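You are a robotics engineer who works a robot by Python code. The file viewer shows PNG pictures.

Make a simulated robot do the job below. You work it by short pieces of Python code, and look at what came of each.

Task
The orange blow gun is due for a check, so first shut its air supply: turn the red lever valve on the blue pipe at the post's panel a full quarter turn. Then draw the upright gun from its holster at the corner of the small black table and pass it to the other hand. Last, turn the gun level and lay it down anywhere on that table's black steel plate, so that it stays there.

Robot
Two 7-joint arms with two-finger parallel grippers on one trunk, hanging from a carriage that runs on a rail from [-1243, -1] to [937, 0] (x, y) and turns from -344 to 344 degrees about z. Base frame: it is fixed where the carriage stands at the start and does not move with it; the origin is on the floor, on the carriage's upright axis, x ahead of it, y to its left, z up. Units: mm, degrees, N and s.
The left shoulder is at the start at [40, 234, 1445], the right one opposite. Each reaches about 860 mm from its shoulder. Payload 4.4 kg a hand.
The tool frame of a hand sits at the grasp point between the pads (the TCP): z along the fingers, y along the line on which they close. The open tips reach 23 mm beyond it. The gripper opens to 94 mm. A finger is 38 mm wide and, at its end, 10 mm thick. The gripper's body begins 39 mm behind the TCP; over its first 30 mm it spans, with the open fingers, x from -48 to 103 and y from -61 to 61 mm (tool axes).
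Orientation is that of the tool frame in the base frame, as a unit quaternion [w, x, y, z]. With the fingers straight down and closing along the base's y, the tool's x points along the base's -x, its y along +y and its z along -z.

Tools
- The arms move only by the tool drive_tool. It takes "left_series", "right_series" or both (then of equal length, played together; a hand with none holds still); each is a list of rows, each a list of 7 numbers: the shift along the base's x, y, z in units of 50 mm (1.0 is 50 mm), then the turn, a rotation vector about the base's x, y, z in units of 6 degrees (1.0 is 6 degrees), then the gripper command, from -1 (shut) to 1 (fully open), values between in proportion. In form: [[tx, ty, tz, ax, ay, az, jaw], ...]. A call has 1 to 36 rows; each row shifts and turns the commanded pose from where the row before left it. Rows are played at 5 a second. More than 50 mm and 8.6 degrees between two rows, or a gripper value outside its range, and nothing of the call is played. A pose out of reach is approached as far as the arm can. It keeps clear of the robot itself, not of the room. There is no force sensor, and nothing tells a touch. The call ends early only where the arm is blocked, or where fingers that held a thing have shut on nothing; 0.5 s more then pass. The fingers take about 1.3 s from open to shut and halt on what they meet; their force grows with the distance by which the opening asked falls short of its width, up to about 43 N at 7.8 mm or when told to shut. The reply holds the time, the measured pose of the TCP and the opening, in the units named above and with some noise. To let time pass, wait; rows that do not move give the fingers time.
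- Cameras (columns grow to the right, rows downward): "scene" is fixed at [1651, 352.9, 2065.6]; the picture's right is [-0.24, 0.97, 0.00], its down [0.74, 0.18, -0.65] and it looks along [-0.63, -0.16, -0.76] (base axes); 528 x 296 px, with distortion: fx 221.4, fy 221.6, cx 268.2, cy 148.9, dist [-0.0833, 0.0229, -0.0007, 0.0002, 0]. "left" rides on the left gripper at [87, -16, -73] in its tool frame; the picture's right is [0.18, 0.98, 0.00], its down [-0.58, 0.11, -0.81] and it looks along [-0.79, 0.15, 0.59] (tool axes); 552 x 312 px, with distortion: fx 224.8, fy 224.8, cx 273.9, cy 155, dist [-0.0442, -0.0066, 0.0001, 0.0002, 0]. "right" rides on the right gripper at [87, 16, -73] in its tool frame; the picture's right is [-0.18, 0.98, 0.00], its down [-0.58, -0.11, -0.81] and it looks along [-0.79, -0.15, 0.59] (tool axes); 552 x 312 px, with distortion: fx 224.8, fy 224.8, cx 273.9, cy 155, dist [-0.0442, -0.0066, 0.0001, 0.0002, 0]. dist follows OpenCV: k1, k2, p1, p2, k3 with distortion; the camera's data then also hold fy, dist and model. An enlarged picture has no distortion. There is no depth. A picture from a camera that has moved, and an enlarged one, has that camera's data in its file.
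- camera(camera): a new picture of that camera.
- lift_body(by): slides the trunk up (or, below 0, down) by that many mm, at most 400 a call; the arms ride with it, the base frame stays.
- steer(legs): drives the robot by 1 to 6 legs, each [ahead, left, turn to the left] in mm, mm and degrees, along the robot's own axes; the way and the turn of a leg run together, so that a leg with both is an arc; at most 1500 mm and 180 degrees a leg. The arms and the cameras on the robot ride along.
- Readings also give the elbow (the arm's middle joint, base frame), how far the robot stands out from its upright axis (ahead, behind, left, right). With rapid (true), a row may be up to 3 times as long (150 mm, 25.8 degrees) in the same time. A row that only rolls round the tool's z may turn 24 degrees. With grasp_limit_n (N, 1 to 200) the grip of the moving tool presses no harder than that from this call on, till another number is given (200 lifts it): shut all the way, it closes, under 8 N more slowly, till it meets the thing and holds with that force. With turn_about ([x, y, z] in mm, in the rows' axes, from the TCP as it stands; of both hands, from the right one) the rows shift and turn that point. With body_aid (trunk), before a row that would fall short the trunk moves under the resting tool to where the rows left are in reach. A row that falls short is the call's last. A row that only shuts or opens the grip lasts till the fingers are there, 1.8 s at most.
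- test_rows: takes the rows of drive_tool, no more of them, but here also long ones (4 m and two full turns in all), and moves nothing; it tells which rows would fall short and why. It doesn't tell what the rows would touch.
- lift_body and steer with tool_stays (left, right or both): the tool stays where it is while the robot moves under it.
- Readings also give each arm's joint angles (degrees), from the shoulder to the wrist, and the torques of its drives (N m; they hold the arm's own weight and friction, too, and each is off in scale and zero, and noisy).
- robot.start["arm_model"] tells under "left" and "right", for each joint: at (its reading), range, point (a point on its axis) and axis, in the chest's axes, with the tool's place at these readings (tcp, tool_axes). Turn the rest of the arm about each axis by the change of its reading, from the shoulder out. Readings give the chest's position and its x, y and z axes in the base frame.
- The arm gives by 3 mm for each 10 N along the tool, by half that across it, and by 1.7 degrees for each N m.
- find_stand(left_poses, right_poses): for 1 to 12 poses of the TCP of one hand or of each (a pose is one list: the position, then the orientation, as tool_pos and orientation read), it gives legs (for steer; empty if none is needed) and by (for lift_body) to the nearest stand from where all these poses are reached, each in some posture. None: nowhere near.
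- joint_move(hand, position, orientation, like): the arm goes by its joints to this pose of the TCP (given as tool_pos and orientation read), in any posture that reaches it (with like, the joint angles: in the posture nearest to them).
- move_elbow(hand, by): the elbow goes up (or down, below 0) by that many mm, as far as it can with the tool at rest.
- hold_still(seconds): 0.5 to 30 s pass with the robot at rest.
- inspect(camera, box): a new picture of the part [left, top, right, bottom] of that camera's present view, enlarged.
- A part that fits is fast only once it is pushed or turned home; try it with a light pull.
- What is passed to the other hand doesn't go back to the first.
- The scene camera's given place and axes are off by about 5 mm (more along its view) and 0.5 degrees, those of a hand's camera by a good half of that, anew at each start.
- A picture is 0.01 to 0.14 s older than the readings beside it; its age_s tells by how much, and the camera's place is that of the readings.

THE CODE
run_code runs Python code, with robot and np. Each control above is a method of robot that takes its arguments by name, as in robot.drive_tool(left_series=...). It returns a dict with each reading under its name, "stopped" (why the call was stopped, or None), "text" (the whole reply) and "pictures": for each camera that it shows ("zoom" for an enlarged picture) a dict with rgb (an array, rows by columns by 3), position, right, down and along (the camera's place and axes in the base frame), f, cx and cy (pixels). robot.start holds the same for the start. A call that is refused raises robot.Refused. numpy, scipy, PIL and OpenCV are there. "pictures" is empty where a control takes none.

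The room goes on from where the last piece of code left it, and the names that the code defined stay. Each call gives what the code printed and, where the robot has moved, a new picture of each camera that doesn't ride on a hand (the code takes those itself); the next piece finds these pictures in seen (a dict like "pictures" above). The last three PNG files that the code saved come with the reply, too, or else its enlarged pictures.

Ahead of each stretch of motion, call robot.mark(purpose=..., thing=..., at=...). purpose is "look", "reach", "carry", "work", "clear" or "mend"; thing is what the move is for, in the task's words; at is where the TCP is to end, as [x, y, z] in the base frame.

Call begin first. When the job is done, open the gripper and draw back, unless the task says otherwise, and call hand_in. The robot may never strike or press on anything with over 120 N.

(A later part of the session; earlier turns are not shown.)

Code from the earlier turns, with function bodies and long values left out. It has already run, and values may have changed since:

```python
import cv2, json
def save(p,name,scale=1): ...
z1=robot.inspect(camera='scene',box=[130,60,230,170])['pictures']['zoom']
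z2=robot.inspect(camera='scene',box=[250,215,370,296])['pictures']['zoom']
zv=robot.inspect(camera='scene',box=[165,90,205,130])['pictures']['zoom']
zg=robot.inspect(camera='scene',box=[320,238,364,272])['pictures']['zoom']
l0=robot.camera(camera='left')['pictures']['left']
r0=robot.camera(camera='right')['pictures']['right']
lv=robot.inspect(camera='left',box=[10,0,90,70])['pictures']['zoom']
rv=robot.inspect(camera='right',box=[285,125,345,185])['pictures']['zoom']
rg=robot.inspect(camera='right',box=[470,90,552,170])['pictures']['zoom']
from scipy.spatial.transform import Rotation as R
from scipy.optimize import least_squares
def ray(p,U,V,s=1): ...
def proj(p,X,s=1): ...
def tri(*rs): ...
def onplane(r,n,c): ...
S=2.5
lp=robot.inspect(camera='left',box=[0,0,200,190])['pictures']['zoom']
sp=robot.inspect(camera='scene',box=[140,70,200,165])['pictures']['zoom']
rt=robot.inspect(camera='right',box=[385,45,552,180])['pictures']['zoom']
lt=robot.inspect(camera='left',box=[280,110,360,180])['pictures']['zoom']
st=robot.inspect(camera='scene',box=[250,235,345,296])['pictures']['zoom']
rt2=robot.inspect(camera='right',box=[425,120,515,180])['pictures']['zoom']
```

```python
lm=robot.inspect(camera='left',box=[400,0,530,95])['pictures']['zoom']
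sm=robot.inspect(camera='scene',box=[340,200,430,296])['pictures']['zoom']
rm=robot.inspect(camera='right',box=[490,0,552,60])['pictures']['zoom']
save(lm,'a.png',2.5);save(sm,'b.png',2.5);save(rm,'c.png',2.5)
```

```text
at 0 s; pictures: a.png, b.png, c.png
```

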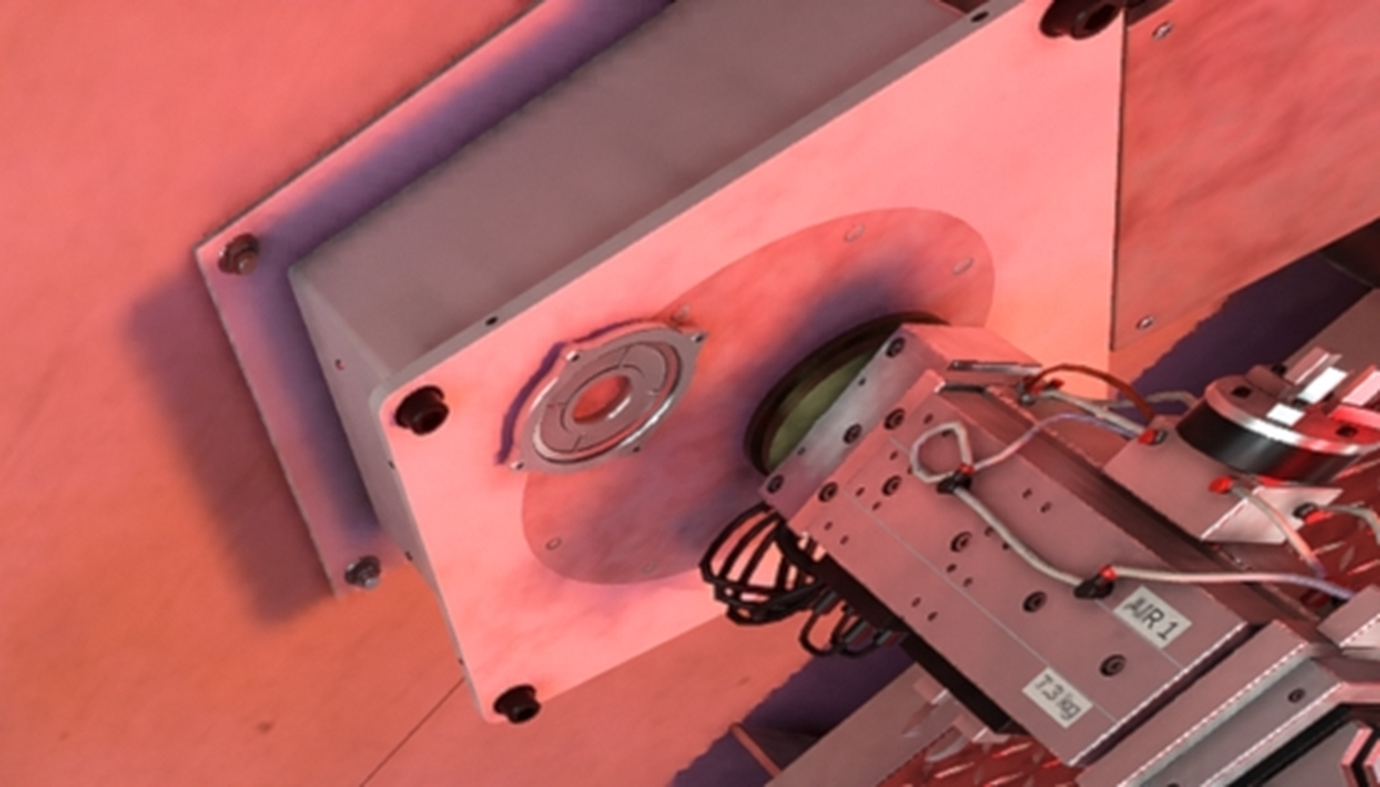

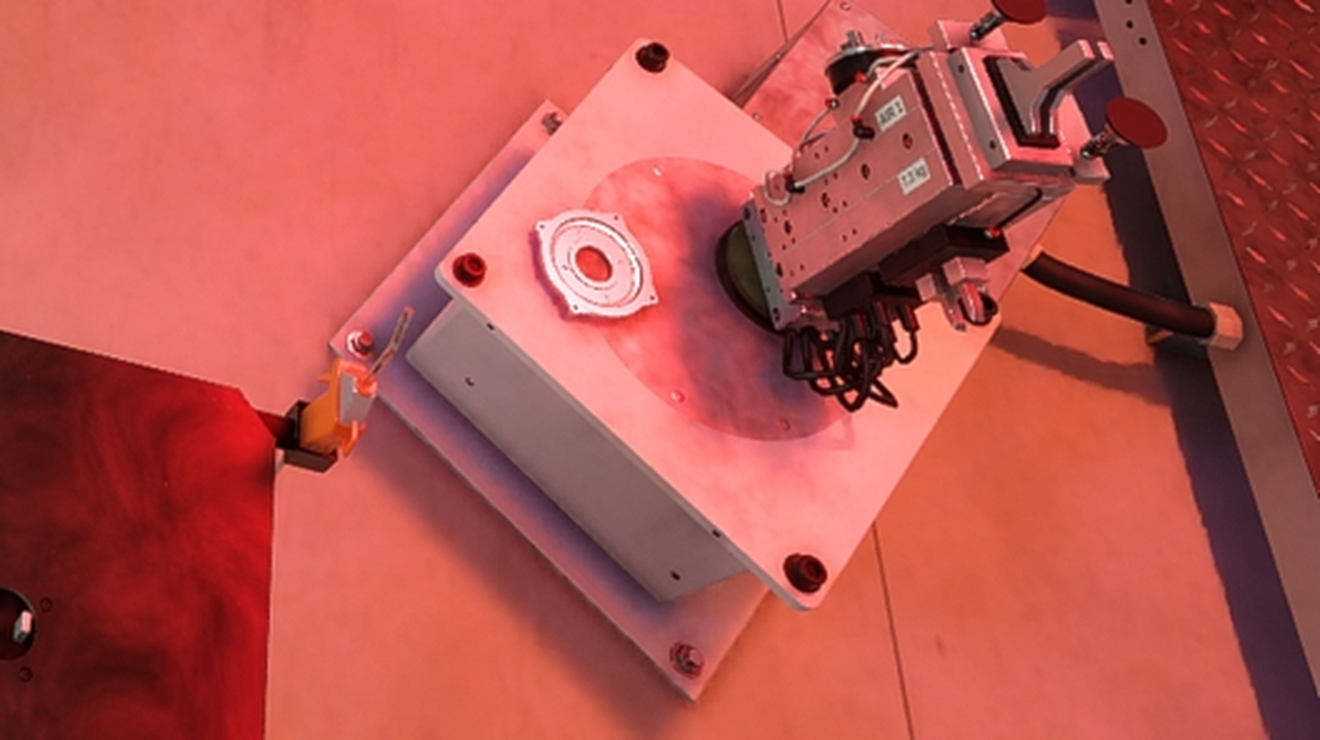

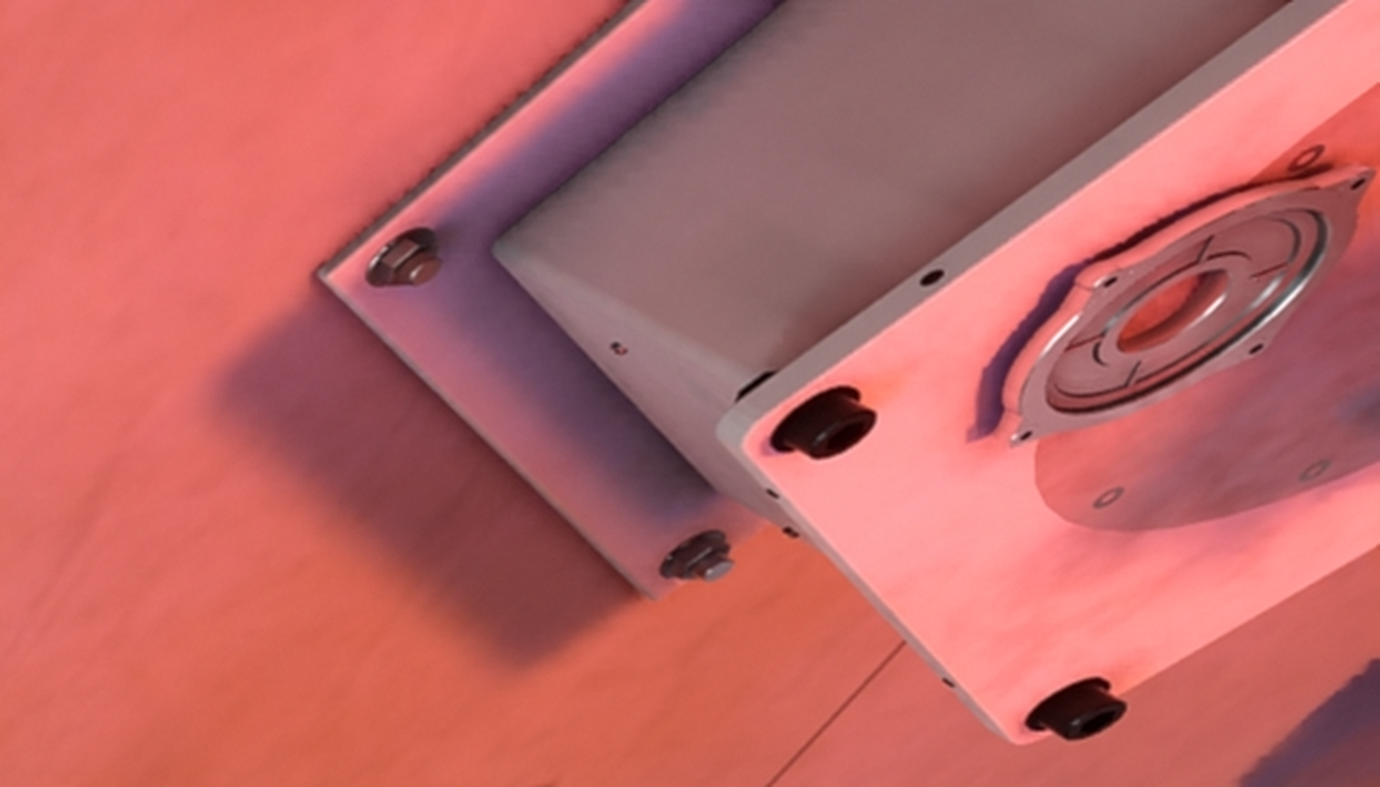

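```python
for p in (zv,zg,sp,st,sm,z1,z2): p['cam']='scene'
for p in (lv,lp,lt,lm,l0): p['cam']='left'
for p in (rv,rg,rt,rt2,rm,r0): p['cam']='right'
OBS={
'pA':[(st,396,69),(lt,690,149),(rt2,270,254)],
'pB':[(st,326,115),(lt,603,186),(rt2,166,303)],
'pC':[(st,1018,223),(zg,396,328),(rt2,1113,168)],
'pD':[(st,1077,304),(zg,500,470),(rt2,1146,207)],
'f1':[(st,628,575),(lt,842,505),(rt2,460,536)],
'f2':[(st,681,590),(lt,889,510),(rt2,518,531)],
's1':[(st,616,517),(lt,845,424),(rt2,445,455)],
's2':[(st,582,625),(lt,792,476),(rt2,379,511)],
's3':[(st,711,565),(rt2,542,455)],
'm1':[(sm,364,341),(zg,755,187),(lm,245,261),(rm,424,269)],
'm2':[(sm,692,660),(lm,368,580),(rm,716,570)],
'm3':[(sm,470,381),(zg,1047,308),(lm,340,364),(rm,618,348)],
'm4':[(sm,490,326),(zg,1106,152),(lm,390,464),(rm,772,494)],
'm5':[(sm,716,533),(lm,461,661),(rm,947,682)],
'm6':[(sm,675,576),(lm,408,555),(rm,790,532)],
'm7':[(sm,677,397),(lm,554,544),(rm,1108,497)],
'm8':[(sm,784,425),(lm,650,568),(rm,1314,470)],
'm9':[(sm,541,229),(lm,575,356),(rm,1110,282)],
'm10':[(sm,575,307),(lm,520,466),(rm,1026,436)],
'm11':[(sm,652,298),(lm,636,450),(rm,1256,350)],
'm12':[(sm,617,218),(lm,699,337),(rm,1357,184)],
'air1':[(sm,890,111),(lm,1151,618)],
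'kg':[(sm,913,177),(lm,1058,696)],
'floorspot':[(sm,938,642),(lm,265,727),(rt,962,137)],
'hexT1':[(zv,663,345),(lv,675,462),(rv,708,555)],
'hexT2':[(zv,658,323),(lv,578,383),(rv,673,530)],
'hexT3':[(lv,485,365),(rv,603,533)],
'hexB2':[(lv,803,244),(rv,647,300)],
'hexB3':[(lv,718,231),(rv,583,305)],
'hexB1':[(lv,882,326),(zv,711,481)],
'panelTL':[(zv,596,22),(sp,754,171),(lp,14,73)],
'gauge':[(sp,740,118),(lp,178,525)],
'fbox1':[(zv,613,720),(sp,761,463),(lv,1193,673)],
'fbox2':[(sp,729,514),(lp,782,389)],
'rbox1':[(zv,336,668),(sp,643,442),(lp,722,570)],
'rbox2':[(sp,600,505),(lp,769,637)],
'levtop':[(zv,667,228),(lv,575,645)],
'levbot':[(zv,752,449),(lv,945,383),(rv,783,368)],
'ntip':[(zg,876,107),(rg,970,730)],
'nbend':[(zg,832,212),(rg,890,683)],
'nbase':[(zg,760,312),(rg,798,597)],
}
CORR={c:np.zeros(6) for c in('scene','left','right')}
def cor(p,C=None):
    c=(C or CORR)[p['cam']]
    M=np.stack([p['right'],p['down'],p['along']],1)
    M2=M@R.from_rotvec(np.radians(c[:3])).as_matrix()
    q=dict(p); q['right'],q['down'],q['along']=M2.T; q['position']=p['position']+M@c[3:]
    return q
def BA(OBS,extra=None,verbose=True):
    names=list(OBS); cams=['scene','left','right']
    X0=[tri(*[ray(cor(o[0]),o[1],o[2],S) for o in OBS[n]])[0] for n in names]
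    sig={'scene':np.array([.35,.35,.35,4,4,7]),'left':np.array([.2,.2,.2,2,2,3]),'right':np.array([.2,.2,.2,2,2,3])}
    def f(x,rep=False):
        C={c:x[6*i:6*i+6] for i,c in enumerate(cams)}; P=dict(zip(names,x[18:].reshape(-1,3)))
        r=[C[c]/sig[c] for c in cams]; cache={}; E={}
        for n in names:
            E[n]=[]
            for p,U,V in OBS[n]:
                if id(p) not in cache: cache[id(p)]=cor(p,C)
                e=(proj(cache[id(p)],P[n],S)[0]-[U,V]); r.append(e/2.0); E[n].append(np.linalg.norm(e))
        if extra: r.append(np.array(extra(P)))
        if rep: return C,P,E
        return np.concatenate(r)
    s=least_squares(f,np.concatenate([CORR[c] for c in cams]+X0),loss='soft_l1',x_scale='jac',max_nfev=40)
    C,P,E=f(s.x,True)
    if verbose:
        for c in C: print(c,np.array2string(C[c],precision=2))
        for n in names: print(n,P[n],np.array(E[n]))
    return C,P
def extra(P):
    zs=np.array([P[k][2] for k in('pA','pB','pC','pD','s1','s2','s3')])
    return list((zs-zs.mean())/0.7)+[P['floorspot'][2]/3]+list((P['hexT2']-P['hexB2'])[:2]/0.7)
import time;t0=time.time()
C,P=BA(OBS,extra);CORR.update(C);print(time.time()-t0)
```

```text
scene [-0.24  0.34  0.22 -1.19  9.82 -3.56]
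left [ 0.1  -0.01 -0.07 -0.25 -0.4   0.49]
right [-0.13  0.19 -0.5   0.15 -0.41 -2.68]
pA [1255.8  299.8  742.4] [0.6 2.3 1.3]
pB [1285.8  270.1  742.1] [0.4 1.5 3. ]
pC [1255.   616.6  742.3] [0.3 0.3 0.2]
pD [1285.   646.6  742.2] [0.7 0.3 0.3]
f1 [1454.   448.5  771.9] [1.8 1.4 0.7]
f2 [1453.8  473.   771.9] [0.3 0.6 0.5]
s1 [1427.2  442.9  742.4] [1.2 0.6 0.7]
s2 [1473.   434.1  742.3] [0.2 0.8 0.4]
s3 [1435.9  488.1  742.3] [0.7 0.5]
m1 [937.6 910.6  21.5] [2.9 0.6 3.5 1.6]
m2 [1195.4 1265.5   22.3] [3.1 2.7 2.6]
m3 [ 980.4 1013.1   84.8] [1.  0.3 1.1 0.6]
m4 [982.9 973.1 277. ] [1.1 0.7 1.1 0.3]
m5 [1136.1 1185.9  276.9] [0.8 1.  0.8]
m6 [1134.1 1226.1   84.5] [0.4 0.8 0.5]
m7 [1013.3 1159.3  288.2] [1.2 1.2 0.4]
m8 [1016.8 1263.8  288.2] [0.3 1.  0.6]
m9 [ 870.5 1023.4  307.7] [2.2 1.6 1.1]
m10 [ 952.  1052.1  309.5] [0.4 0.3 0.1]
m11 [ 922.6 1134.1  309.8] [0.4 0.5 0.1]
m12 [ 840.5 1105.   308.2] [0.6 1.4 0.7]
air1 [ 838.6 1215.   657.5] [0.8 0.4]
kg [ 897.9 1226.1  654.4] [1.2 0.6]
floorspot [1389.5 1300.9    1.6] [311.7   4.5   3.6]
hexT1 [ 740.6 -403.  1175.8] [2.4 0.8 0.7]
hexT2 [ 729. -410. 1176.] [2.7 1.3 1.2]
hexT3 [ 729.  -424.2 1175.2] [0.7 0.9]
hexB2 [ 728.9 -409.7 1115.9] [1.9 2. ]
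hexB3 [ 728.9 -423.6 1116.1] [0.4 0.4]
hexB1 [ 741.6 -403.2 1116. ] [0.2 0.4]
panelTL [ 672.1 -438.9 1255.7] [2.4 0.9 1.4]
gauge [ 739.9 -381.2 1358.2] [1.5 0.4]
fbox1 [ 832.2 -403.4 1083.8] [1.7 2.7 1.8]
fbox2 [ 889.9 -403.9 1084. ] [1.  0.8]
rbox1 [ 934.  -404.1 1204.5] [0.5 3.3 2.3]
rbox2 [ 998.6 -403.6 1205. ] [1.5 1.2]
levtop [ 740.9 -384.7 1230.7] [1.9 0.7]
levbot [ 740.6 -382.6 1133.4] [ 1.8  2.9 13.3]
ntip [1245.1  682.6  961.5] [0.3 0.4]
nbend [1258.8  683.   923.2] [1.  1.7]
nbase [1266.   683.1  861.8] [0.6 0.8]
9.743083715438843
at 0 s; pictures: none, as the robot has not moved
```

```python
OBS['floorspot']=OBS['floorspot'][1:]; OBS['levbot']=OBS['levbot'][:2]
C,P=BA(OBS,extra,False);CORR.update(C)
def T(*obs): return tri(*[ray(cor(o[0]),o[1],o[2],o[3] if len(o)>3 else S) for o in obs])
def OP(p,U,V,n,c,s=2.5): return onplane(ray(cor(p),U,V,s),n,c)
print('plate far', [OP(rt2,*uv,[0,0,1],742.3) for uv in[(697,633),(602,668)]],[OP(lt,*uv,[0,0,1],742.3) for uv in[(410,607),(445,637)]])
print('lever corners',[OP(lv,*uv,[0,1,0],-382.5) for uv in[(552,603),(630,690),(968,428),(918,342)]])
print('lever sides in rv',[OP(rv,*uv,[1,0,0],735) for uv in[(790,600),(823,590),(768,432),(700,436)]])
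print('knobF',T((sp,790,525),(lp,842,322)),'knobL',T((sp,680,513),(lp,826,566)))
print('hose coupling',OP(rt,729,399,[0,1,0],650),'loop',OP(rt,505,130,[0,1,0],660))
print('gun side',[OP(rg,*uv,[0,1,0],671) for uv in[(592,416),(627,388),(710,488),(750,487),(757,516),(700,552),(678,545),(778,580),(768,592)]])
print('holster',[OP(rg,*uv,[0,1,0],683) for uv in[(560,325),(605,326),(650,380),(695,387),(742,478)]])
sc=robot.start['pictures']['scene']; sc['cam']='scene'
print('basket corner',T((sc,232,533,3),(r0,2*175,2*138,2)))
print('basket legs',OP(sc,614,560,[0,0,1],0,3),OP(sc,541,713,[0,0,1],0,3),OP(sc,413,676,[0,0,1],0,3),'post',OP(sc,603,688,[0,0,1],0,3))
print('post at panel',OP(lp,692,718,[0,1,0],-439))
AM=robot.start['arm_model']
def fk(h,q):
    m=AM[h]; Rm=np.eye(3); t=np.zeros(3); pts=[]; axs=[]
    for i in range(7):
        p=np.array(m['point'][i]); a=np.array(m['axis'][i]); a=a/np.linalg.norm(a)
        pts.append(Rm@p+t); axs.append(Rm@a)
        Ri=cv2.Rodrigues(a*np.radians(q[i]-m['at'][i]))[0]
        t=Rm@(p-Ri@p)+t; Rm=Rm@Ri
    return Rm@np.array(m['tcp'])+t, Rm@np.array(m['tool_axes']).T, np.array(pts), np.array(axs)
for h in AM:
    _,_,pts,_=fk(h,AM[h]['at']); print(np.linalg.norm(pts[3]-pts[1]),np.linalg.norm(pts[5]-pts[3]))
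r=robot.test_rows(right_series=[[4,2,-2,-15,0,0,1]]); print(r)
```

```text
plate far [array([1630.6,  654.5,  742.3]), array([1660.4,  624.4,  742.3])] [array([1629.7,  274.3,  742.3]), array([1655.3,  301.5,  742.3])]
lever corners [array([ 732.9, -382.5, 1232.8]), array([ 748.2, -382.5, 1231.4]), array([ 748.6, -382.5, 1135.9]), array([ 733. , -382.5, 1136.3])]
lever sides in rv [array([ 735. , -386.7, 1193.7]), array([ 735. , -379.9, 1192.1]), array([ 735. , -386.1, 1152.1]), array([ 735. , -400.2, 1151.5])]
knobF (array([ 858.4, -373. , 1050.3]), array([1.8, 1.8])) knobL (array([ 961.4, -370.9, 1171.2]), array([0.8, 0.8]))
hose coupling [1260.7  650.   560.7] loop [1260.   660.    18.7]
gun side [array([1273.2,  671. ,  725.9]), array([1246.7,  671. ,  728.1]), array([1249.6,  671. ,  801.1]), array([1232.9,  671. ,  814.5]), array([1240.7,  671. ,  828.5]), array([1278. ,  671. ,  824.1]), array([1285. ,  671. ,  813.6]), array([1255.5,  671. ,  861.1]), array([1264. ,  671. ,  862.8])]
holster [array([1262.6,  683. ,  663.6]), array([1243.1,  683. ,  683.8]), array([1245. ,  683. ,  725.4]), array([1229. ,  683. ,  745.9]), array([1244. ,  683. ,  800.4])]
basket corner (array([ 1150.3, -1246.9,   647.6]), array([47., 47.]))
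basket legs [ 644.  -591.8    0. ] [1206.2 -592.5    0. ] [ 1209.3 -1055.1     0. ] post [1083.5 -437.5    0. ]
post at panel [1026.2 -439.  1257.6]
375.821739658578 326.96943282209116
375.8026210658994 326.99489292647985
{'stopped': None, 'text': 'right hand would fall short: row 1 (row 1: joint 2, 6 at its end (1 is at the shoulder); short by 53.0 mm and 19.0 degrees; another posture of the arm reaches the last pose; with body_aid the robot looks for a place from which the rows are in reach)', 'right hand would fall short': 'row 1 (row 1: joint 2, 6 at its end (1 is at the shoulder); short by 53.0 mm and 19.0 degrees; another posture of the arm reaches the last pose; with body_aid the robot looks for a place from which the rows are in reach)', 'pictures': {}}
at 0 s; pictures: scene
```

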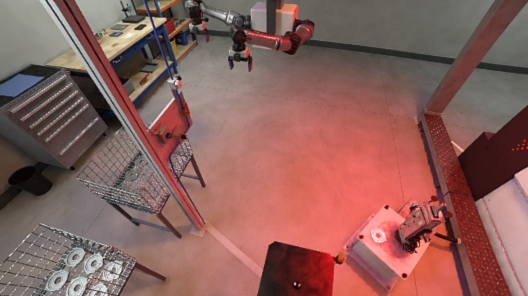

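```python
RNG=np.array(AM['left']['range'])
def Rz(d): return R.from_euler('z',d,degrees=True).as_matrix()
def rot(v): return R.from_rotvec(np.radians(np.array(v,float))).as_matrix()
def frame(z,x):
    z=np.array(z,float);z/=np.linalg.norm(z);x=np.array(x,float);x-=z*(x@z);x/=np.linalg.norm(x)
    return np.stack([x,np.cross(z,x),z],1)
def tobody(st,p,M): 
    B=Rz(st[1]); return B.T@(np.array(p,float)-[st[0],0,st[2]]),B.T@M
def toworld(st,p): return np.array(p)@Rz(st[1]).T+[st[0],0,st[2]]
def ik(h,p,M,q0,it=60,center=0.0):
    q=np.array(q0,float)
    for k in range(it):
        t,Rm,pts,axs=fk(h,q)
        e=np.concatenate([(p-t)/300,cv2.Rodrigues(M@Rm.T)[0].ravel()])
        n=np.linalg.norm(e)
        if n<1e-3 and (center==0 or k>it-10): break
        if n>0.4: e*=0.4/n
        J=np.vstack([np.cross(axs,t-pts).T/300,axs.T])
        Ji=J.T@np.linalg.inv(J@J.T+1e-3*np.eye(6))
        dq=np.degrees(Ji@e)
        if center and k<it-10:
            u=(q-RNG.mean(1))/((RNG[:,1]-RNG[:,0])/2)
            dq+=(np.eye(7)-Ji@J)@(-center*u**5)
        q=np.clip(q+dq,RNG[:,0],RNG[:,1])
    return q,n
def margin(q): return np.minimum(q-RNG[:,0],RNG[:,1]-q).min()
rng=np.random.default_rng(0)
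def sols(h,st,p,M,N=14):
    pb,Mb=tobody(st,p,M); out=[]
    for i in range(N):
        q0=RNG[:,0]+rng.random(7)*(RNG[:,1]-RNG[:,0]); q0[1]=rng.uniform(0,80)
        q,n=ik(h,pb,Mb,q0,70,15)
        if n<3e-3 and not any(np.abs(q-o).max()<25 for o in out): out.append(q)
    return sorted(out,key=lambda q:-margin(q))
PIV=np.array([740.7,-378,1146.0])
def valve_pose(a,camup=True,r=55):
    Q=rot([0,-a,0]); return PIV+Q@[0,0,r], Q@frame([0,-1,0],[0,0,1 if camup else -1])
for h,stt in(('right',(200,0,1200)),('right',(200,0,1445)),('left',(300,0,1200)),('right',(500,30,1200))):
  for up in(True,False):
    print(h,stt,up)
    for q in sols(h,stt,*valve_pose(0,up),N=10)[:4]:
        res=[]
        for sg in(1,-1):
            qq=q
            for a in(30,60,90):
                qq,n=ik(h,*tobody(stt,*valve_pose(sg*a,up)),qq)
            res.append((round(margin(qq)),round(n,3)))
        print('  ',q,round(margin(q)),'elbow',toworld(stt,fk(h,q)[2][3]),res)
```

```text
right (200, 0, 1200) True
   [  44.6   -4.     1.    99.6  -93.8  -88.3 -144.1] 19 elbow [ 524.5 -208.6  955.8] [(20, np.float64(0.0)), (0, np.float64(0.877))]
   [44.6 -5.3  2.2 99.6 85.2 86.9 36. ] 18 elbow [ 524.2 -201.2  956.4] [(19, np.float64(0.0)), (16, np.float64(0.0))]
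right (200, 0, 1200) False
   [ 44.6  -3.3   0.3  99.6 -93.2 -89.1  35.9] 20 elbow [ 524.6 -212.8  955.6] [(21, np.float64(0.0)), (19, np.float64(0.0))]
   [  44.7   -6.4    3.3   99.6   84.3   85.7 -143.9] 17 elbow [ 524.  -194.8  957.1] [(19, np.float64(0.0)), (0, np.float64(0.93))]
right (200, 0, 1445) True
   [  24.6   -2.9    0.6   85.5  -93.   -89.6 -110.2] 20 elbow [ 424.4 -215.5 1118.1] [(21, np.float64(0.0)), (0, np.float64(0.07))]
   [24.7 -5.5  3.7 85.5 84.3 86.8 70. ] 18 elbow [ 424.4 -200.8 1119.3] [(7, np.float64(0.0)), (17, np.float64(0.0))]
right (200, 0, 1445) False
   [ 24.6  -3.    0.6  85.5 -93.  -89.6  69.8] 20 elbow [ 424.4 -215.3 1118.1] [(7, np.float64(0.0)), (20, np.float64(0.0))]
   [  24.8   -5.8    4.1   85.5   83.9   86.4 -109.9] 17 elbow [ 424.5 -198.9 1119.5] [(19, np.float64(0.0)), (0, np.float64(0.051))]
left (300, 0, 1200) True
   [  90.7  -14.9  -90.6   72.3   11.9    2.8 -101.1] 8 elbow [ 693.8  107.6 1203.7] [(8, np.float64(0.0)), (4, np.float64(0.0))]
   [ 87.2 -15.  -86.5  72.3 127.9  -4.3 138.4] 8 elbow [ 693.3  107.1 1184.8] [(1, np.float64(0.0)), (0, np.float64(0.25))]
   [  97.7  -15.5  -99.1   72.3 -102.6   -9.    22.8] 7 elbow [ 690.1  104.4 1242.2] [(8, np.float64(0.0)), (0, np.float64(0.003))]
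   [ 69.2 -19.5 -64.5  72.3  81.6 -24.2 159.3] 3 elbow [ 666.    82.6 1090.8] [(8, np.float64(0.0)), (0, np.float64(1.583))]
left (300, 0, 1200) False
   [ 90.2 -14.9 -90.   72.3  -0.1   2.8  90.3] 8 elbow [ 693.8  107.6 1200.9] [(8, np.float64(0.0)), (5, np.float64(0.0))]
   [  92.9  -15.   -93.4   72.3 -128.8   -4.2 -137.3] 8 elbow [ 693.3  107.2 1216.3] [(0, np.float64(0.568)), (1, np.float64(0.001))]
   [ 78.6 -16.3 -76.   72.3  93.9 -13.4 -19.4] 7 elbow [ 685.6  100.1 1138.2] [(8, np.float64(0.0)), (4, np.float64(0.0))]
right (500, 30, 1200) True
right (500, 30, 1200) False
at 0 s; pictures: none, as the robot has not moved
```

```python
ST=(925,54,1050)
def show(h,stt,p,M,N=14):
    for q in sols(h,stt,p,M,N)[:6]: print('  ',q,round(margin(q)),'elbow',toworld(stt,fk(h,q)[2][3]))
for tilt in(0,25):
    print('left grasp',tilt); show('left',ST,[1258,683,805],rot([0,tilt,0])@frame([1,0,0],[0,0,1]))
for yaw in(0,15):
    print('left hand over',yaw); show('left',ST,[1230,500,960],Rz(yaw)@rot([0,20,0])@frame([1,0,0],[0,0,1]))
    print('right hand over',yaw); show('right',ST,[1232,487,870],Rz(yaw)@frame([0,1,0],[0,0,-1]))
print('right lay'); show('right',ST,[1340,520,767],Rz(15)@frame([0,0,-1],[-1,0,0]))
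def quat(M):
    x,y,z,w=R.from_matrix(M).as_quat(); return [float(w),float(x),float(y),float(z)]
def pose(p,M): return [float(v) for v in p]+quat(M)
print(robot.find_stand(left_poses=[pose([1258,683,805],rot([0,20,0])@frame([1,0,0],[0,0,1]))],right_poses=[pose([1340,520,767],Rz(15)@frame([0,0,-1],[-1,0,0]))]))
```

```text
left grasp 0
   [ 49.5  16.7 -35.7  50.2 -52.9  39.8 -90.7] 40 elbow [858.1 460.4 832.9]
   [  77.9   23.8 -115.    50.2 -125.9  -40.2   39.2] 32 elbow [859.3 521.5 962.6]
   [ 45.5   8.  -12.4  50.2 100.8 -49.9  95.5] 31 elbow [890.7 428.6 811.1]
left grasp 25
   [ 74.6  27.6 -90.9  56.4 -36.1  25.1 -69.2] 51 elbow [837.  525.9 957.4]
   [ 63.5  25.5 -65.3  56.4 -68.5  34.3 -55. ] 49 elbow [836.7 508.3 905.7]
   [ 58.2  22.6 -51.6  56.4  98.2 -40.6 127.7] 44 elbow [844.5 493.9 879.6]
   [ 48.    1.9  -0.5  56.4  55.5 -66.2 120.4] 25 elbow [925.  419.1 822.7]
   [  92.3   20.7 -135.    56.4 -137.4  -26.3   63.3] 12 elbow [ 879.5  526.  1042.5]
   [  89.9  -19.7  127.9   56.5  137.4   72.9 -116.7] 3 elbow [1054.3  401.7 1030.1]
left hand over 0
   [  99.6   39.7 -108.4  108.8   30.5  -14.3 -113.4] 35 elbow [ 762.8  543.6 1091.7]
   [  52.    29.3  -43.7  108.8 -122.2   51.1    4.6] 35 elbow [790.  493.  860.2]
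   [ 35.9  -5.9  -5.5 108.8  42.1 -85.5 154.6] 17 elbow [935.4 342.8 766.6]
   [ 115.3   32.5 -130.2  108.8  150.6   14.1  138.1] 13 elbow [ 791.9  523.9 1172.3]
right hand over 0
   [ 45.5  21.8 -64.1 105.3 -17.9 -35.5  64.8] 39 elbow [1385.2   42.7  808.6]
   [ 26.5   6.6 -37.5 105.3   5.9 -32.4  15.7] 30 elbow [1269.1   33.6  726.4]
   [ 70.2  25.9 -95.3 105.3 150.9  46.4 -78.4] 13 elbow [1441.3   80.7  928.7]
   [  14.4  -20.1  -11.8  105.3 -152.7   43.   142.5] 3 elbow [1097.9   67.8  719. ]
left hand over 15
   [  89.5   39.3  -95.2  113.8   24.2  -37.8 -108.8] 30 elbow [ 768.6  545.7 1044.5]
   [  51.    27.2  -45.2  113.8 -145.2   58.2   25.6] 19 elbow [801.3 486.3 851.3]
   [ 32.4 -14.6  -4.  113.8  21.8 -84.5 157.6] 8 elbow [966.2 291.6 761. ]
right hand over 15
   [ 53.2  27.1 -71.1 101.9 -11.2 -17.7  68.6] 42 elbow [1421.5   39.4  850.1]
   [ 41.7  21.8 -55.3 101.9  20.6 -18.9  25.6] 42 elbow [1378.9   30.   795.2]
   [ 29.9  10.8 -36.8 101.9  43.3 -28.9 -12.5] 34 elbow [1301.5   31.5  740.5]
   [  20.7   -7.6  -16.7  101.9 -131.5   46.1  140.7] 15 elbow [1184.1   57.3  714.4]
   [  41.5   21.7  -55.   101.9 -158.8   19.  -155.2] 5 elbow [1377.9   29.9  794.2]
right lay
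   [ 81.1   3.7 -95.3  46.4 -92.5  79.6 -97.6] 27 elbow [1350.3  198.7  988.9]
   [ 75.1   3.4 -79.7  46.4  72.8 -86.4  81.2] 26 elbow [1345.5  194.4  958.6]
   [ 64.   -2.1 -47.7  46.4  41.4 -98.3  73.5] 17 elbow [1311.   195.2  905.1]
   [  57.9  -10.9  -21.2   46.4   12.7 -103.9   62.5] 11 elbow [1263.3  205.8  880.6]
{'stopped': None, 'text': 'legs: [[933.4, 0.5, 0.0], [0.0, 0.0, 60.0]]\nby: -400.0', 'legs': [[933.4, 0.5, 0.0], [0.0, 0.0, 60.0]], 'by': -400.0, 'pictures': {}}
at 0 s; pictures: scene
```

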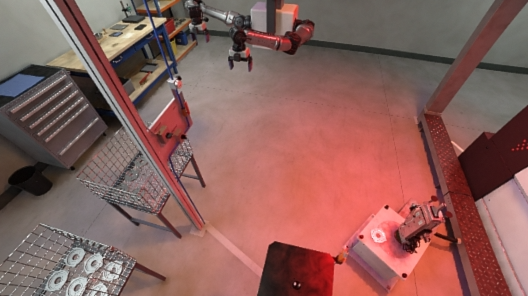

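```python
ML=rot([0,25,0])@frame([1,0,0],[0,0,1])
G=np.array([1258,683,805.]); PRE=G-ML[:,2]*130
for q0 in([58,22.6,-51.6,56.4,98.2,-40.6,127.7],[63.5,25.5,-65.3,56.4,-68.5,34.3,-55]):
    q=q0
    for nm,p,M in(('pre',PRE,ML),('g',G,ML),('up',G+[0,0,100],ML),('ho',[1250,600,990],ML),('ho15',[1250,560,990],Rz(15)@ML)):
        q,n=ik('left',*tobody(ST,p,M),q,60,3); print(nm,q,round(n,3),toworld(ST,fk('left',q)[2][3]))
SV=(180,0,1050)
pv,Mv=valve_pose(0,False); PREV=pv+[0,75,0]
qr,n=ik('right',*tobody(SV,PREV,Mv),[60,0,-10,100,-93,-89,36],60,8); print('right pre',qr,n,toworld(SV,fk('right',qr)[2][3]))
q=qr
for a in(0,45,90,-45,-90):
    q,n=ik('right',*tobody(SV,*valve_pose(a,False)),q,60,3); print(a,q,round(n,3))
for s in np.linspace(0,1,9):
    q=np.array(AM['right']['at'])*(1-s)+qr*s; t,M,pts,_=fk('right',q); print(t,np.round(M[:,2],2),pts[3])
for q0 in([58,22.6,-51.6,56.4,98.2,-40.6,127.7],[63.5,25.5,-65.3,56.4,-68.5,34.3,-55]):
  ql,n=ik('left',*tobody(ST,PRE,ML),q0,60,3)
  for s in np.linspace(0,1,6):
    q=np.array(AM['left']['at'])*(1-s)+ql*s; t,M,pts,_=fk('left',q); print(t,np.round(M[:,2],2),pts[3])
```

```text
pre [ 54.1  41.8 -49.3  80.1  99.3 -43.1 138.2] 0.0 [718.5 509.4 893.5]
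g [ 57.3  21.8 -48.8  56.4  95.7 -41.9 128. ] 0.0 [846.8 490.6 874.6]
up [ 64.1  25.  -49.3  64.1  90.6 -46.7 141.9] 0.0 [838.5 512.  915.9]
ho [ 62.4  26.5 -42.4  87.3  72.9 -55.9 167.4] 0.0 [824.6 513.1 911.1]
ho15 [ 44.3  -9.9  -2.7 100.8  24.6 -86.6 159.7] 0.0 [976.8 357.9 808.1]
pre [ 63.   45.9 -65.6  80.1 -68.6  34.7 -45.4] 0.0 [707.8 523.8 933.9]
g [ 63.5  25.5 -65.1  56.4 -68.7  34.4 -54.9] 0.0 [836.8 508.1 905.3]
up [ 72.9  29.6 -69.3  64.1 -72.4  36.5 -40.5] 0.0 [822.8 529.5 960.6]
ho [ 84.   36.9 -79.2  87.3 -87.7  32.2  -8.2] 0.0 [ 783.   544.1 1022.4]
ho15 [  86.8   37.1  -84.3  100.8 -129.8   37.7   42.6] 0.0 [ 782.8  544.9 1035.5]
right pre [ 65.5  -8.   -5.7  87.4 -97.8 -96.   26.2] 1.0562179633396379e-07 [ 570.  -179.1  924.7]
0 [ 65.1  -2.8   0.3  89.4 -92.9 -89.7  25.5] 0.0
45 [ 60.   -3.1   0.1  99.7 -93.1 -89.3  65.3] 0.0
90 [ 53.6  -3.2  -0.2 105.3 -93.1 -89.3 111. ] 0.0
-45 [ 66.5  -3.4   1.5  80.4 -93.6 -89.1 -11.8] 0.0
-90 [ 63.4  -3.1   1.2  78.1 -93.3 -89.4 -51.5] 0.0
[ 305.1 -441.7  -11.1] [ 0. -0. -1.] [  23.4 -597.8   94.3]
[ 403.9 -395.7    8.2] [ 0.5  0.4 -0.8] [  66.  -608.9   16.7]
[ 479.7 -363.8   74.1] [ 0.7  0.7 -0.3] [ 120.6 -597.6  -53. ]
[ 524.  -360.7  154.4] [0.7 0.6 0.3] [ 182.5 -564.5 -109.3]
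[ 543.4 -382.6  216.6] [0.6 0.3 0.8] [ 245.7 -511.7 -148.5]
[ 551.3 -409.6  241.3] [ 0.3 -0.1  0.9] [ 303.9 -442.2 -168.6]
[ 558.2 -416.5  228. ] [ 0.2 -0.6  0.8] [ 350.8 -360.2 -169.7]
[ 564.5 -383.2  191.2] [ 0.1 -0.9  0.4] [ 380.9 -270.7 -154. ]
[ 560.7 -303.   151. ] [ 0. -1.  0.] [ 390.  -179.1 -125.3]
[611.9 -51.3  -1.2] [-0. -0. -1.] [407.9 181.7  55.9]
[643.8 -17.2 -55.1] [-0.  -0.3 -1. ] [415.7 241.9   2.3]
[ 667.    27.  -101.3] [ 0.1 -0.5 -0.8] [406.2 302.  -50.7]
[ 681.7   83.5 -139.7] [ 0.2 -0.7 -0.7] [380.2 360.5 -97.9]
[ 686.2  151.5 -169.8] [ 0.3 -0.8 -0.6] [ 340.4  415.8 -134.4]
[ 679.   227.4 -190.1] [ 0.5 -0.7 -0.4] [ 290.7  466.4 -156.5]
[611.9 -51.3  -1.2] [-0. -0. -1.] [407.9 181.7  55.9]
[741.7  26.5 -25.9] [ 0.6 -0.  -0.8] [415.4 246.6  12.4]
[812.3 109.6  -8.2] [ 0.9 -0.  -0.3] [406.6 311.1 -30.8]
[808.4 154.2  -2.1] [ 1.  -0.3  0.1] [382.2 373.4 -69.3]
[755.2 172.2 -63.6] [ 0.8 -0.6  0.1] [344.3 431.4 -98.8]
[ 679.   227.4 -190.1] [ 0.5 -0.7 -0.4] [ 296.1  483.6 -116.1]
at 0 s; pictures: none, as the robot has not moved
```

```python
LAST=dict(robot.start)
def getM(q): return R.from_quat([q[1],q[2],q[3],q[0]]).as_matrix()
def cur(h,r=None):
    r=r or LAST; return np.array(r[h+'_tool_pos'],float),getM(r[h+'_orientation'])
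def torows(start,poses,jaws):
    rows=[]; p0,M0=start
    if np.isscalar(jaws): jaws=[jaws]*len(poses)
    for (p,M),j in zip(poses,jaws):
        rows.append([float(v) for v in list((np.array(p)-p0)/50)+list(np.degrees(R.from_matrix(M@M0.T).as_rotvec())/6)+[j]]); p0,M0=np.array(p,float),M
    return rows
def asnow(stt,p,M,now=(0,0,1445)):
    pb,Mb=tobody(stt,p,M); return toworld(now,pb),Rz(now[1])@Mb
MR=frame([0,1,0],[0,0,-1]); MLAY=Rz(15)@frame([0,0,-1],[-1,0,0])
for up in(False,True):
  for sg in(1,-1):
    pv,Mv=valve_pose(0,up)
    ps=[asnow(SV,pv+[0,75,0],Mv)]+[asnow(SV,*valve_pose(sg*a,up)) for a in(0,30,60,90)]
    pe,Me=valve_pose(sg*90,up)
    ps+=[asnow(SV,pe+[0,50,0],Me),asnow(ST,[1250,500,897],MR),asnow(ST,[1250,587,897],MR),asnow(ST,[1340,520,850],MLAY),asnow(ST,[1340,520,767],MLAY)]
    print(up,sg,robot.test_rows(right_series=torows(cur('right'),ps,1))['text'])
ps=[asnow(ST,p,ML) for p in(PRE,G,G+[0,0,100],[1250,600,990],[1150,600,1030])]
print(robot.test_rows(left_series=torows(cur('left'),ps,1))['text'])
```

```text
False 1 right hand would fall short: row 1, 2, 3, 4, 5, 6, 7, 8, 9, 10 (row 1: joint 3, 6 at its end (1 is at the shoulder); short by 28.0 mm and 11.0 degrees; another posture of the arm reaches the last pose; with body_aid the robot looks for a place from which the rows are in reach)
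False -1 right hand would fall short: row 1, 2, 3, 4, 5, 6, 7, 8, 9, 10 (row 1: joint 3, 6 at its end (1 is at the shoulder); short by 28.0 mm and 11.0 degrees; another posture of the arm reaches the last pose; with body_aid the robot looks for a place from which the rows are in reach)
True 1 right hand would fall short: row 1, 2, 3, 4, 5, 6, 7, 8, 9, 10 (row 1: joint 6, 7 at its end (1 is at the shoulder); short by 192.0 mm and 69.0 degrees; another posture of the arm reaches the last pose; with body_aid the robot looks for a place from which the rows are in reach)
True -1 right hand would fall short: row 1, 2, 3, 4, 5, 6, 7, 8, 9, 10 (row 1: joint 6, 7 at its end (1 is at the shoulder); short by 192.0 mm and 69.0 degrees; another posture of the arm reaches the last pose; with body_aid the robot looks for a place from which the rows are in reach)
every row is in reach
at 0 s; pictures: scene
```

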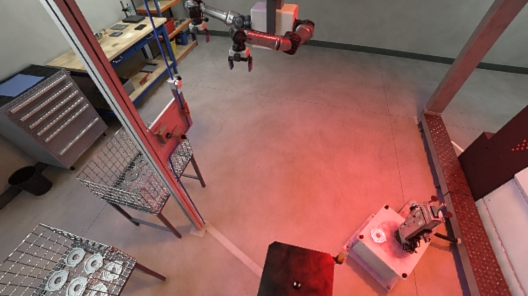

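```python
from scipy.spatial.transform import Slerp
def rep(r):
    LAST.update({k:v for k,v in r.items() if k!='pictures'})
    print('stopped:',r['stopped']); print(r['text'])
    return r
def ease(n):
    # trapezoid speed profile with short ramps
    k=max(1,min(3,n//3)); v=np.ones(n)
    for i in range(k): v[i]=v[-1-i]=(i+1)/(k+1)
    return np.cumsum(v)/v.sum()
def seg(a,b,n=None,vmax=40,wmax=7.5,via=None):
    p0,M0=a;p1,M1=b;p0=np.array(p0,float);p1=np.array(p1,float)
    rv=R.from_matrix(M1@M0.T).as_rotvec()
    def f(s):
        if via is None: p=p0+(p1-p0)*s
        else:
            c=[p0]+[np.array(v,float) for v in via]+[p1]
            while len(c)>1: c=[c[i]*(1-s)+c[i+1]*s for i in range(len(c)-1)]
            p=c[0]
        return p,R.from_rotvec(rv*s).as_matrix()@M0
    if n is None:
        for n in range(1,200):
            ss=np.concatenate([[0],ease(n)]); pp=np.array([f(s)[0] for s in ss])
            if np.linalg.norm(np.diff(pp,axis=0),axis=1).max()<=vmax and np.degrees(np.linalg.norm(rv))*np.diff(ss).max()<=wmax: break
    return [f(s) for s in ease(n)]
def stance(): 
    return (LAST['chest position'][0],np.degrees(np.arctan2(LAST['chest axes'][0][1],LAST['chest axes'][0][0])),LAST['chest position'][2])
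def jaw(w): return float(w/47-1)
BOX=np.array([[x,y,z] for x in(-48,110) for y in(-61,61) for z in(-100,-39)]+[[x,y,23] for x in(-19,19) for y in(-57,57)])
SV=(220,0,1215)
pv,Mv=valve_pose(0,False); PREV=pv+[0,75,0]
qr,n=ik('right',*tobody(SV,PREV,Mv),[45,-5,-10,100,-93,-89,36],60,8); print('right pre',qr,n)
for s in np.linspace(0,1,9):
    q=np.array(AM['right']['at'])*(1-s)+qr*s; t,M,pts,_=fk('right',q); print(t,(BOX@M.T+t).max(0))
robot.mark(purpose='reach',thing='red lever valve',at=[float(v) for v in pv])
r=rep(robot.lift_body(by=-230))
ML=rot([0,22,0])@frame([1,0,0],[0,0,1]); PRE=G-ML[:,2]*130
tgt=asnow(ST,PRE,ML,stance())
rows=torows(cur('left'),seg(cur('left'),tgt),1); print(len(rows),tgt[0])
tt=robot.test_rows(left_series=rows)['text'];print(tt)
if 'every row' in tt:
    robot.mark(purpose='reach',thing='orange blow gun',at=[float(v) for v in tgt[0]])
    r=rep(robot.drive_tool(left_series=rows))
```

```text
right pre [ 41.1  -8.1  -7.5 102.2 -99.6 -95.5  35.7] 8.175658731779666e-08
[ 305.1 -441.7  -11.1] [ 353.1 -380.7   88.9]
[ 397.6 -386.6  -15.4] [ 439.9 -307.9  109.4]
[ 470.6 -340.7   22.5] [ 514.9 -275.   119.6]
[ 517.7 -322.5   78.3] [ 559.4 -258.5  176.3]
[ 541.3 -333.8  122.9] [ 584.2 -271.6  193. ]
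[ 548.8 -360.   134.6] [ 599.4 -279.2  178.2]
[ 547.1 -377.1  107. ] [ 608.8 -263.2  161.5]
[ 538.7 -362.3   50.1] [ 606.5 -248.5   98. ]
[ 520.7 -303.   -14. ] [ 581.7 -203.    34. ]
stopped: None
t: 3.5
left_tool_pos: [612.6, -51.0, 1214.4]
left_orientation: [-0.001, -0.001, 1.0, 0.0]
left_width: 94.0
left_joint angles: [97.0, -3.6, -69.9, 50.9, 83.0, -109.6, 54.6]
left_joint torques: [24.75, 0.41, 6.39, 1.98, 0.07, -0.15, 0.0]
left_elbow: [408.8, 179.1, 1270.0]
right_tool_pos: [304.5, -442.8, 1204.8]
right_orientation: [0.0, 0.0, 1.0, 0.001]
right_width: 93.9
right_joint angles: [28.6, 104.9, -8.7, 127.3, -66.9, 97.9, -146.0]
right_joint torques: [5.61, 12.19, 8.1, -3.53, 0.07, -0.29, 0.04]
right_elbow: [21.4, -599.0, 1308.9]
trunk travel left (down, up): [-352.0, 418.0]
robot x, y, heading: [-2.0, 1.2, -0.2]
stands out: [666.0, 94.0, 295.0, 677.0]
chest position: [-0.5, 0.6, 1215.1]
chest axes: [[1.0, 0.0, 0.0001], [0.0, 1.0, -0.0001], [-0.0001, 0.0001, 1.0]]
22 [ 676.9  229.6 1018.8]
every row is in reach
stopped: None
t: 8.1
left_tool_pos: [676.2, 229.3, 1019.6]
left_orientation: [0.253, 0.739, -0.378, 0.497]
left_width: 94.0
left_joint angles: [47.9, 38.7, -39.3, 80.5, 95.8, -46.1, 135.9]
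left_joint torques: [21.31, 4.66, 8.71, 6.07, 0.48, 0.48, 0.0]
left_elbow: [282.5, 454.8, 1026.1]
right_tool_pos: [304.0, -442.1, 1203.7]
right_orientation: [0.0, 0.0, 1.0, 0.001]
right_width: 93.9
right_joint angles: [28.7, 104.9, -8.9, 127.4, -67.0, 97.8, -145.9]
right_joint torques: [4.5, 13.29, 8.1, -3.6, 0.15, -0.24, 0.02]
right_elbow: [21.2, -596.2, 1309.1]
left joints allow a turn about the tool's z of: [300.0, -40.0]
trunk travel left (down, up): [-352.0, 418.0]
robot x, y, heading: [-2.0, 1.2, -0.2]
stands out: [739.0, 94.0, 536.0, 677.0]
chest position: [-0.6, 0.7, 1215.4]
chest axes: [[1.0, 0.0, 0.0], [0.0, 1.0, 0.0], [0.0, 0.0, 1.0]]
at 8 s; pictures: scene
```

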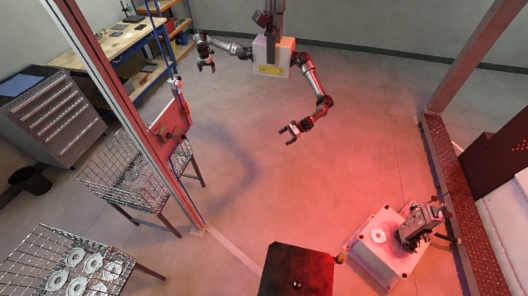

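```python
tgt=asnow(SV,PREV,Mv,stance())
robot.mark(purpose='reach',thing='red lever valve',at=[float(v) for v in pv])
r=rep(robot.joint_move(hand='right',position=[float(v) for v in tgt[0]],orientation=quat(tgt[1]),like=[float(v) for v in qr]))
```

```text
Traceback (most recent call last):
  File "code15", line 4, in <module>
    r=rep(robot.joint_move(hand='right',position=[float(v) for v in tgt[0]],orientation=quat(tgt[1]),like=[float(v) for v in qr]))
          ~~~~~~~~~~~~~~~~^^^^^^^^^^^^^^^^^^^^^^^^^^^^^^^^^^^^^^^^^^^^^^^^^^^^^^^^^^^^^^^^^^^^^^^^^^^^^^^^^^^^^^^^^^^^^^^^^^^^^^^
Refused: it found no way there; nothing moved
at 8 s; pictures: scene
```

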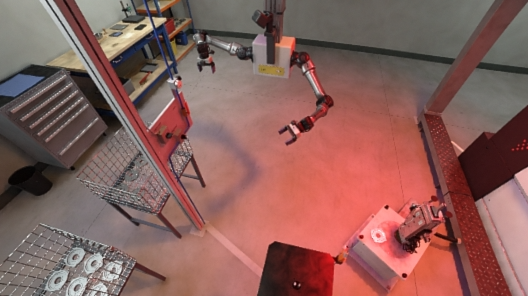

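```python
q0=np.array(LAST['right_joint angles'])
for yaw,pb in((-45,[540,-280,-14]),(-60,[530,-290,-14]),(-30,[540,-280,-14])):
    Mi=Rz(yaw)@frame([1,0,0],[0,0,-1])
    qi,n=ik('right',np.array(pb,float),Mi,[30,0,-10,110,-93,yaw,36],60,8); print(yaw,qi,n,fk('right',qi)[2][3])
    for s in np.linspace(0,1,7):
        q=q0*(1-s)+qi*s; t,M,pts,_=fk('right',q); print('  ',t,np.round(M[:,2],2),(BOX@M.T+t).max(0),(BOX@M.T+t).min(0)[2])
# tool path that follows the joint route
for qe in(qr,):
    ps=[(toworld(stance(),fk('right',q0*(1-s)+qe*s)[0]),fk('right',q0*(1-s)+qe*s)[1]) for s in np.linspace(0,1,25)[1:]]
    for sg in(1,-1):
        ex=[asnow(SV,*valve_pose(sg*a,False),stance()) for a in(0,30,60,90)]
        print(robot.test_rows(right_series=torows(cur('right'),ps+ex,1))['text'])
```

```text
-45 [ 33.6   0.9 -13.  122.9 -55.4 -82.5  24.4] 9.202374494275098e-08 [ 272.7 -233.1 -295.1]
   [ 304.9 -441.6  -10.5] [ 0. -0. -1.] [ 352.9 -380.5   89.6] -33.4906063093702
   [ 391.9 -344.2  -22. ] [ 0.3  0.6 -0.7] [ 438.7 -276.6   96.6] -78.40773395782398
   [ 449.4 -273.2   30.6] [ 0.5  0.9 -0.1] [ 500.  -236.3  145.1] -40.33929498133524
   [ 484.2 -261.8   94.5] [0.5 0.7 0.5] [ 542.2 -201.6  180. ] -14.447942480821865
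   [ 510.9 -293.1  114.7] [0.6 0.1 0.8] [ 572.9 -226.   167.1] -11.75595126988381
   [ 533.7 -315.2   70.2] [ 0.7 -0.5  0.6] [ 593.2 -208.9  127.5] -85.97556682828406
   [ 540. -280.  -14.] [ 0.7 -0.7  0. ] [ 596.6 -166.2   34. ] -124.00002831352352
-60 [ 35.2  -2.7 -12.6 117.7 -71.6 -86.1  27.5] 6.276146793498246e-08 [ 280.6 -210.2 -287.7]
   [ 304.9 -441.6  -10.5] [ 0. -0. -1.] [ 352.9 -380.5   89.6] -33.4906063093702
   [ 402.2 -351.1  -20.3] [ 0.4  0.6 -0.7] [ 446.3 -279.7   99.5] -77.35302354813476
   [ 467.3 -285.    33.7] [ 0.6  0.8 -0.1] [ 515.9 -246.6  142.7] -37.40127601247825
   [ 502.9 -276.    97.6] [0.6 0.6 0.6] [ 557.  -215.2  180.2] -14.728474858797966
   [ 522.5 -307.8  116.8] [0.5 0.  0.8] [ 583.4 -233.7  167.4] -9.26502159454418
   [ 534.2 -328.7   70.8] [ 0.5 -0.6  0.6] [ 597.4 -221.1  127. ] -86.64394082343398
   [ 530. -290.  -14.] [ 0.5 -0.9  0. ] [ 590.9 -172.9   34. ] -124.0000188486578
-30 [ 31.4   5.3 -10.2 128.8 -36.2 -78.8  20.1] 1.2986527429892102e-07 [ 260.6 -263.7 -302.8]
   [ 304.9 -441.6  -10.5] [ 0. -0. -1.] [ 352.9 -380.5   89.6] -33.4906063093702
   [ 380.2 -336.8  -20.5] [ 0.3  0.6 -0.8] [ 429.3 -273.6   96.7] -76.32856129130593
   [ 427.5 -263.2   34.4] [ 0.4  0.9 -0.1] [ 479.5 -228.   152.5] -36.8788689571339
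   [ 459.5 -253.7   99.5] [0.5 0.7 0.5] [ 520.3 -194.9  185.9] -6.751885776023499
   [ 491.5 -288.4  118.9] [0.6 0.2 0.8] [ 553.2 -229.4  172.9] -7.540763947830783
   [ 524.4 -312.8   72.4] [ 0.8 -0.3  0.6] [ 579.8 -212.   130.6] -82.57986473819648
   [ 540. -280.  -14.] [ 0.9 -0.5  0. ] [ 588.4 -177.2   34. ] -124.00003882322127
every row is in reach
right hand would fall short: row 27, 28 (row 27: the arm would meet the robot's body; short by 22.0 mm and 23.0 degrees; another posture of the arm reaches the last pose; with body_aid the robot looks for a place from which the rows are in reach)
at 8 s; pictures: scene
```

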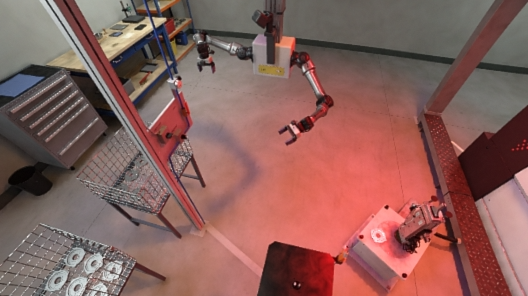

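```python
now=stance()
qe,n=ik('right',*tobody(SV,PREV,Mv),[42,-6,-5,102,84,92,-144],60,3);print(qe,n)
ps=[]
for s in np.linspace(0,1,13)[1:]:
    t,M,pts,_=fk('right',q0*(1-s)+qe*s); ps.append((toworld(now,t),M)); print(t,np.round(M[:,2],2),np.round(M[:,0],2),(BOX@M.T+t).max(0)[0])
ex=[asnow(SV,*valve_pose(a,False),now) for a in(0,30,60,90)]
print(robot.test_rows(right_series=torows(cur('right'),ps+ex,1))['text'])
pe,Me=valve_pose(90,False)
ex2=[asnow(SV,pe+[0,50,0],Me,now),asnow(ST,[1250,500,897],MR,now),asnow(ST,[1250,610,897],MR,now),asnow(ST,[1340,520,850],MLAY,now),asnow(ST,[1340,520,767],MLAY,now)]
print(robot.test_rows(right_series=torows(cur('right'),ps+ex+ex2,1))['text'])
```

```text
[  40.8  -11.    -4.8  102.2   78.2   92.3 -143.7] 4.905763415668728e-08
[ 308.6 -397.5  -21.9] [-0.1  0.3 -0.9] [-1.  -0.1  0.1] 370.0206425061652
[ 308.5 -357.4  -17.6] [-0.2  0.6 -0.8] [-1.  -0.2  0.1] 384.71086329684255
[ 306.  -326.9   -1.2] [-0.4  0.8 -0.5] [-0.9 -0.4  0.1] 395.97259343174494
[ 303.2 -309.8   22.5] [-0.5  0.8 -0.2] [-0.8 -0.6  0. ] 403.4796418071097
[ 303.2 -306.9   47.4] [-0.7  0.7  0.1] [-0.7 -0.7 -0.1] 407.6574747815505
[ 308.9 -316.5   67.8] [-0.8  0.5  0.3] [-0.6 -0.8 -0.2] 424.36571904488414
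[ 323.3 -334.1   79.2] [-0.8  0.2  0.5] [-0.5 -0.8 -0.4] 447.19114031935976
[ 347.7 -353.2   78.9] [-0.8 -0.1  0.6] [-0.3 -0.8 -0.6] 473.8443972091999
[ 382.4 -366.2   66.4] [-0.7 -0.5  0.5] [-0.2 -0.6 -0.8] 503.0491344334729
[ 425.5 -365.8   43.7] [-0.5 -0.7  0.4] [-0.1 -0.5 -0.9] 532.6952056483618
[ 473.4 -346.    15.1] [-0.3 -0.9  0.2] [-0.  -0.2 -1. ] 559.9848056430717
[ 520.7 -303.   -14. ] [-0. -1.  0.] [ 0. -0. -1.] 581.700016599766
every row is in reach
right hand would fall short: row 20, 21 (row 20: joint 5 at its end (1 is at the shoulder); short by 127.0 mm and 105.0 degrees; another posture of the arm reaches the last pose; with body_aid the robot looks for a place from which the rows are in reach)
at 8 s; pictures: scene
```

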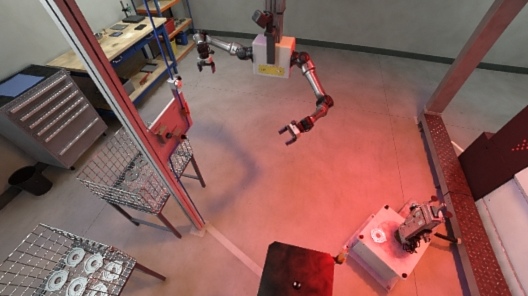

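```python
from scipy.optimize import minimize
pbE,MbE=tobody(SV,PREV,Mv)
def ang(A,B): return np.degrees(np.arccos(np.clip((np.trace(A@B.T)-1)/2,-1,1)))
def cost(qm,show=False):
    L=0;A=0;prev=None;pen=0
    for s in np.linspace(0,1,7):
        t,M,pts,_=fk('right',q0*(1-s)+qm*s)
        if prev: L+=np.linalg.norm(t-prev[0]);A+=ang(M,prev[1])
        prev=(t,M); pen+=max(0,(BOX@M.T+t).max(0)[0]-620)**2+max(0,-45-t[2])**2
        if show: print(t,np.round(M[:,2],2),np.round(M[:,0],2),pts[3])
    L2=np.linalg.norm(t-pbE);A2=ang(M,MbE)
    pen+=max(0,-325-(BOX@M.T+t).min(0)[1])**2
    if show: print(L,A,L2,A2)
    return L+L2+3*(A+A2)+pen+0.8*np.linalg.norm(qm-qr)
b=[(a+15,c-15) for a,c in RNG]; b[5]=(-100,-35); b[1]=(0,40)
o=minimize(cost,np.array([33,10,-10,115,-55,-50,10.]),bounds=b,method='L-BFGS-B')
qm=o.x;print(qm);cost(qm,True);print();cost(qr,True)
```

```text
[  30.8    6.6  -18.   108.1 -101.6  -76.8   20.9]
[ 304.9 -441.6  -10.5] [ 0. -0. -1.] [-1.  0. -0.] [  23.1 -597.5   95.2]
[ 411.6 -376.5  -30.7] [ 0.4  0.5 -0.8] [-0.9  0.5 -0.2] [  74.3 -608.6    1.5]
[ 492.2 -321.8   -2.3] [ 0.7  0.7 -0.2] [-0.7  0.7  0.2] [ 126.  -588.9  -90.4]
[ 539.2 -300.    40.7] [0.7 0.6 0.4] [-0.6  0.3  0.7] [ 173.9 -539.9 -173.1]
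[ 555.3 -306.5   62.3] [0.6 0.2 0.8] [-0.7 -0.4  0.6] [ 213.9 -465.8 -239.7]
[ 546.9 -315.4   42.7] [ 0.4 -0.4  0.8] [-0.6 -0.8 -0.1] [ 242.3 -372.5 -285. ]
[ 519.  -295.2  -12.6] [ 0.2 -0.8  0.5] [-0.3 -0.6 -0.8] [ 256.6 -267.9 -305.3]
411.28947155467165 292.25095243499425 8.127883614830022 40.08860211052274

[ 304.9 -441.6  -10.5] [ 0. -0. -1.] [-1.  0. -0.] [  23.1 -597.5   95.2]
[ 424.4 -369.4   -6. ] [ 0.5  0.5 -0.7] [-0.8  0.5 -0.2] [  82.1 -607.7  -10.3]
[ 504.7 -325.6   59.9] [ 0.7  0.7 -0. ] [-0.7  0.7  0.3] [ 146.9 -577.9 -108.6]
[ 541.1 -334.5  123.1] [0.6 0.4 0.7] [-0.7  0.1  0.7] [ 209.6 -511.4 -189. ]
[ 548.9 -368.5  129.5] [ 0.4 -0.2  0.9] [-0.7 -0.6  0.2] [ 261.9 -415.3 -243.4]
[ 542.3 -372.1   71. ] [ 0.2 -0.8  0.6] [-0.5 -0.6 -0.6] [ 296.3 -299.9 -266.9]
[ 520.7 -303.   -14. ] [ 0. -1.  0.] [-0. -0. -1.] [ 306.7 -177.4 -258.6]
532.0582171937731 329.8141635816733 2.4526976195338996e-05 0.0
at 8 s; pictures: none, as the robot has not moved
```

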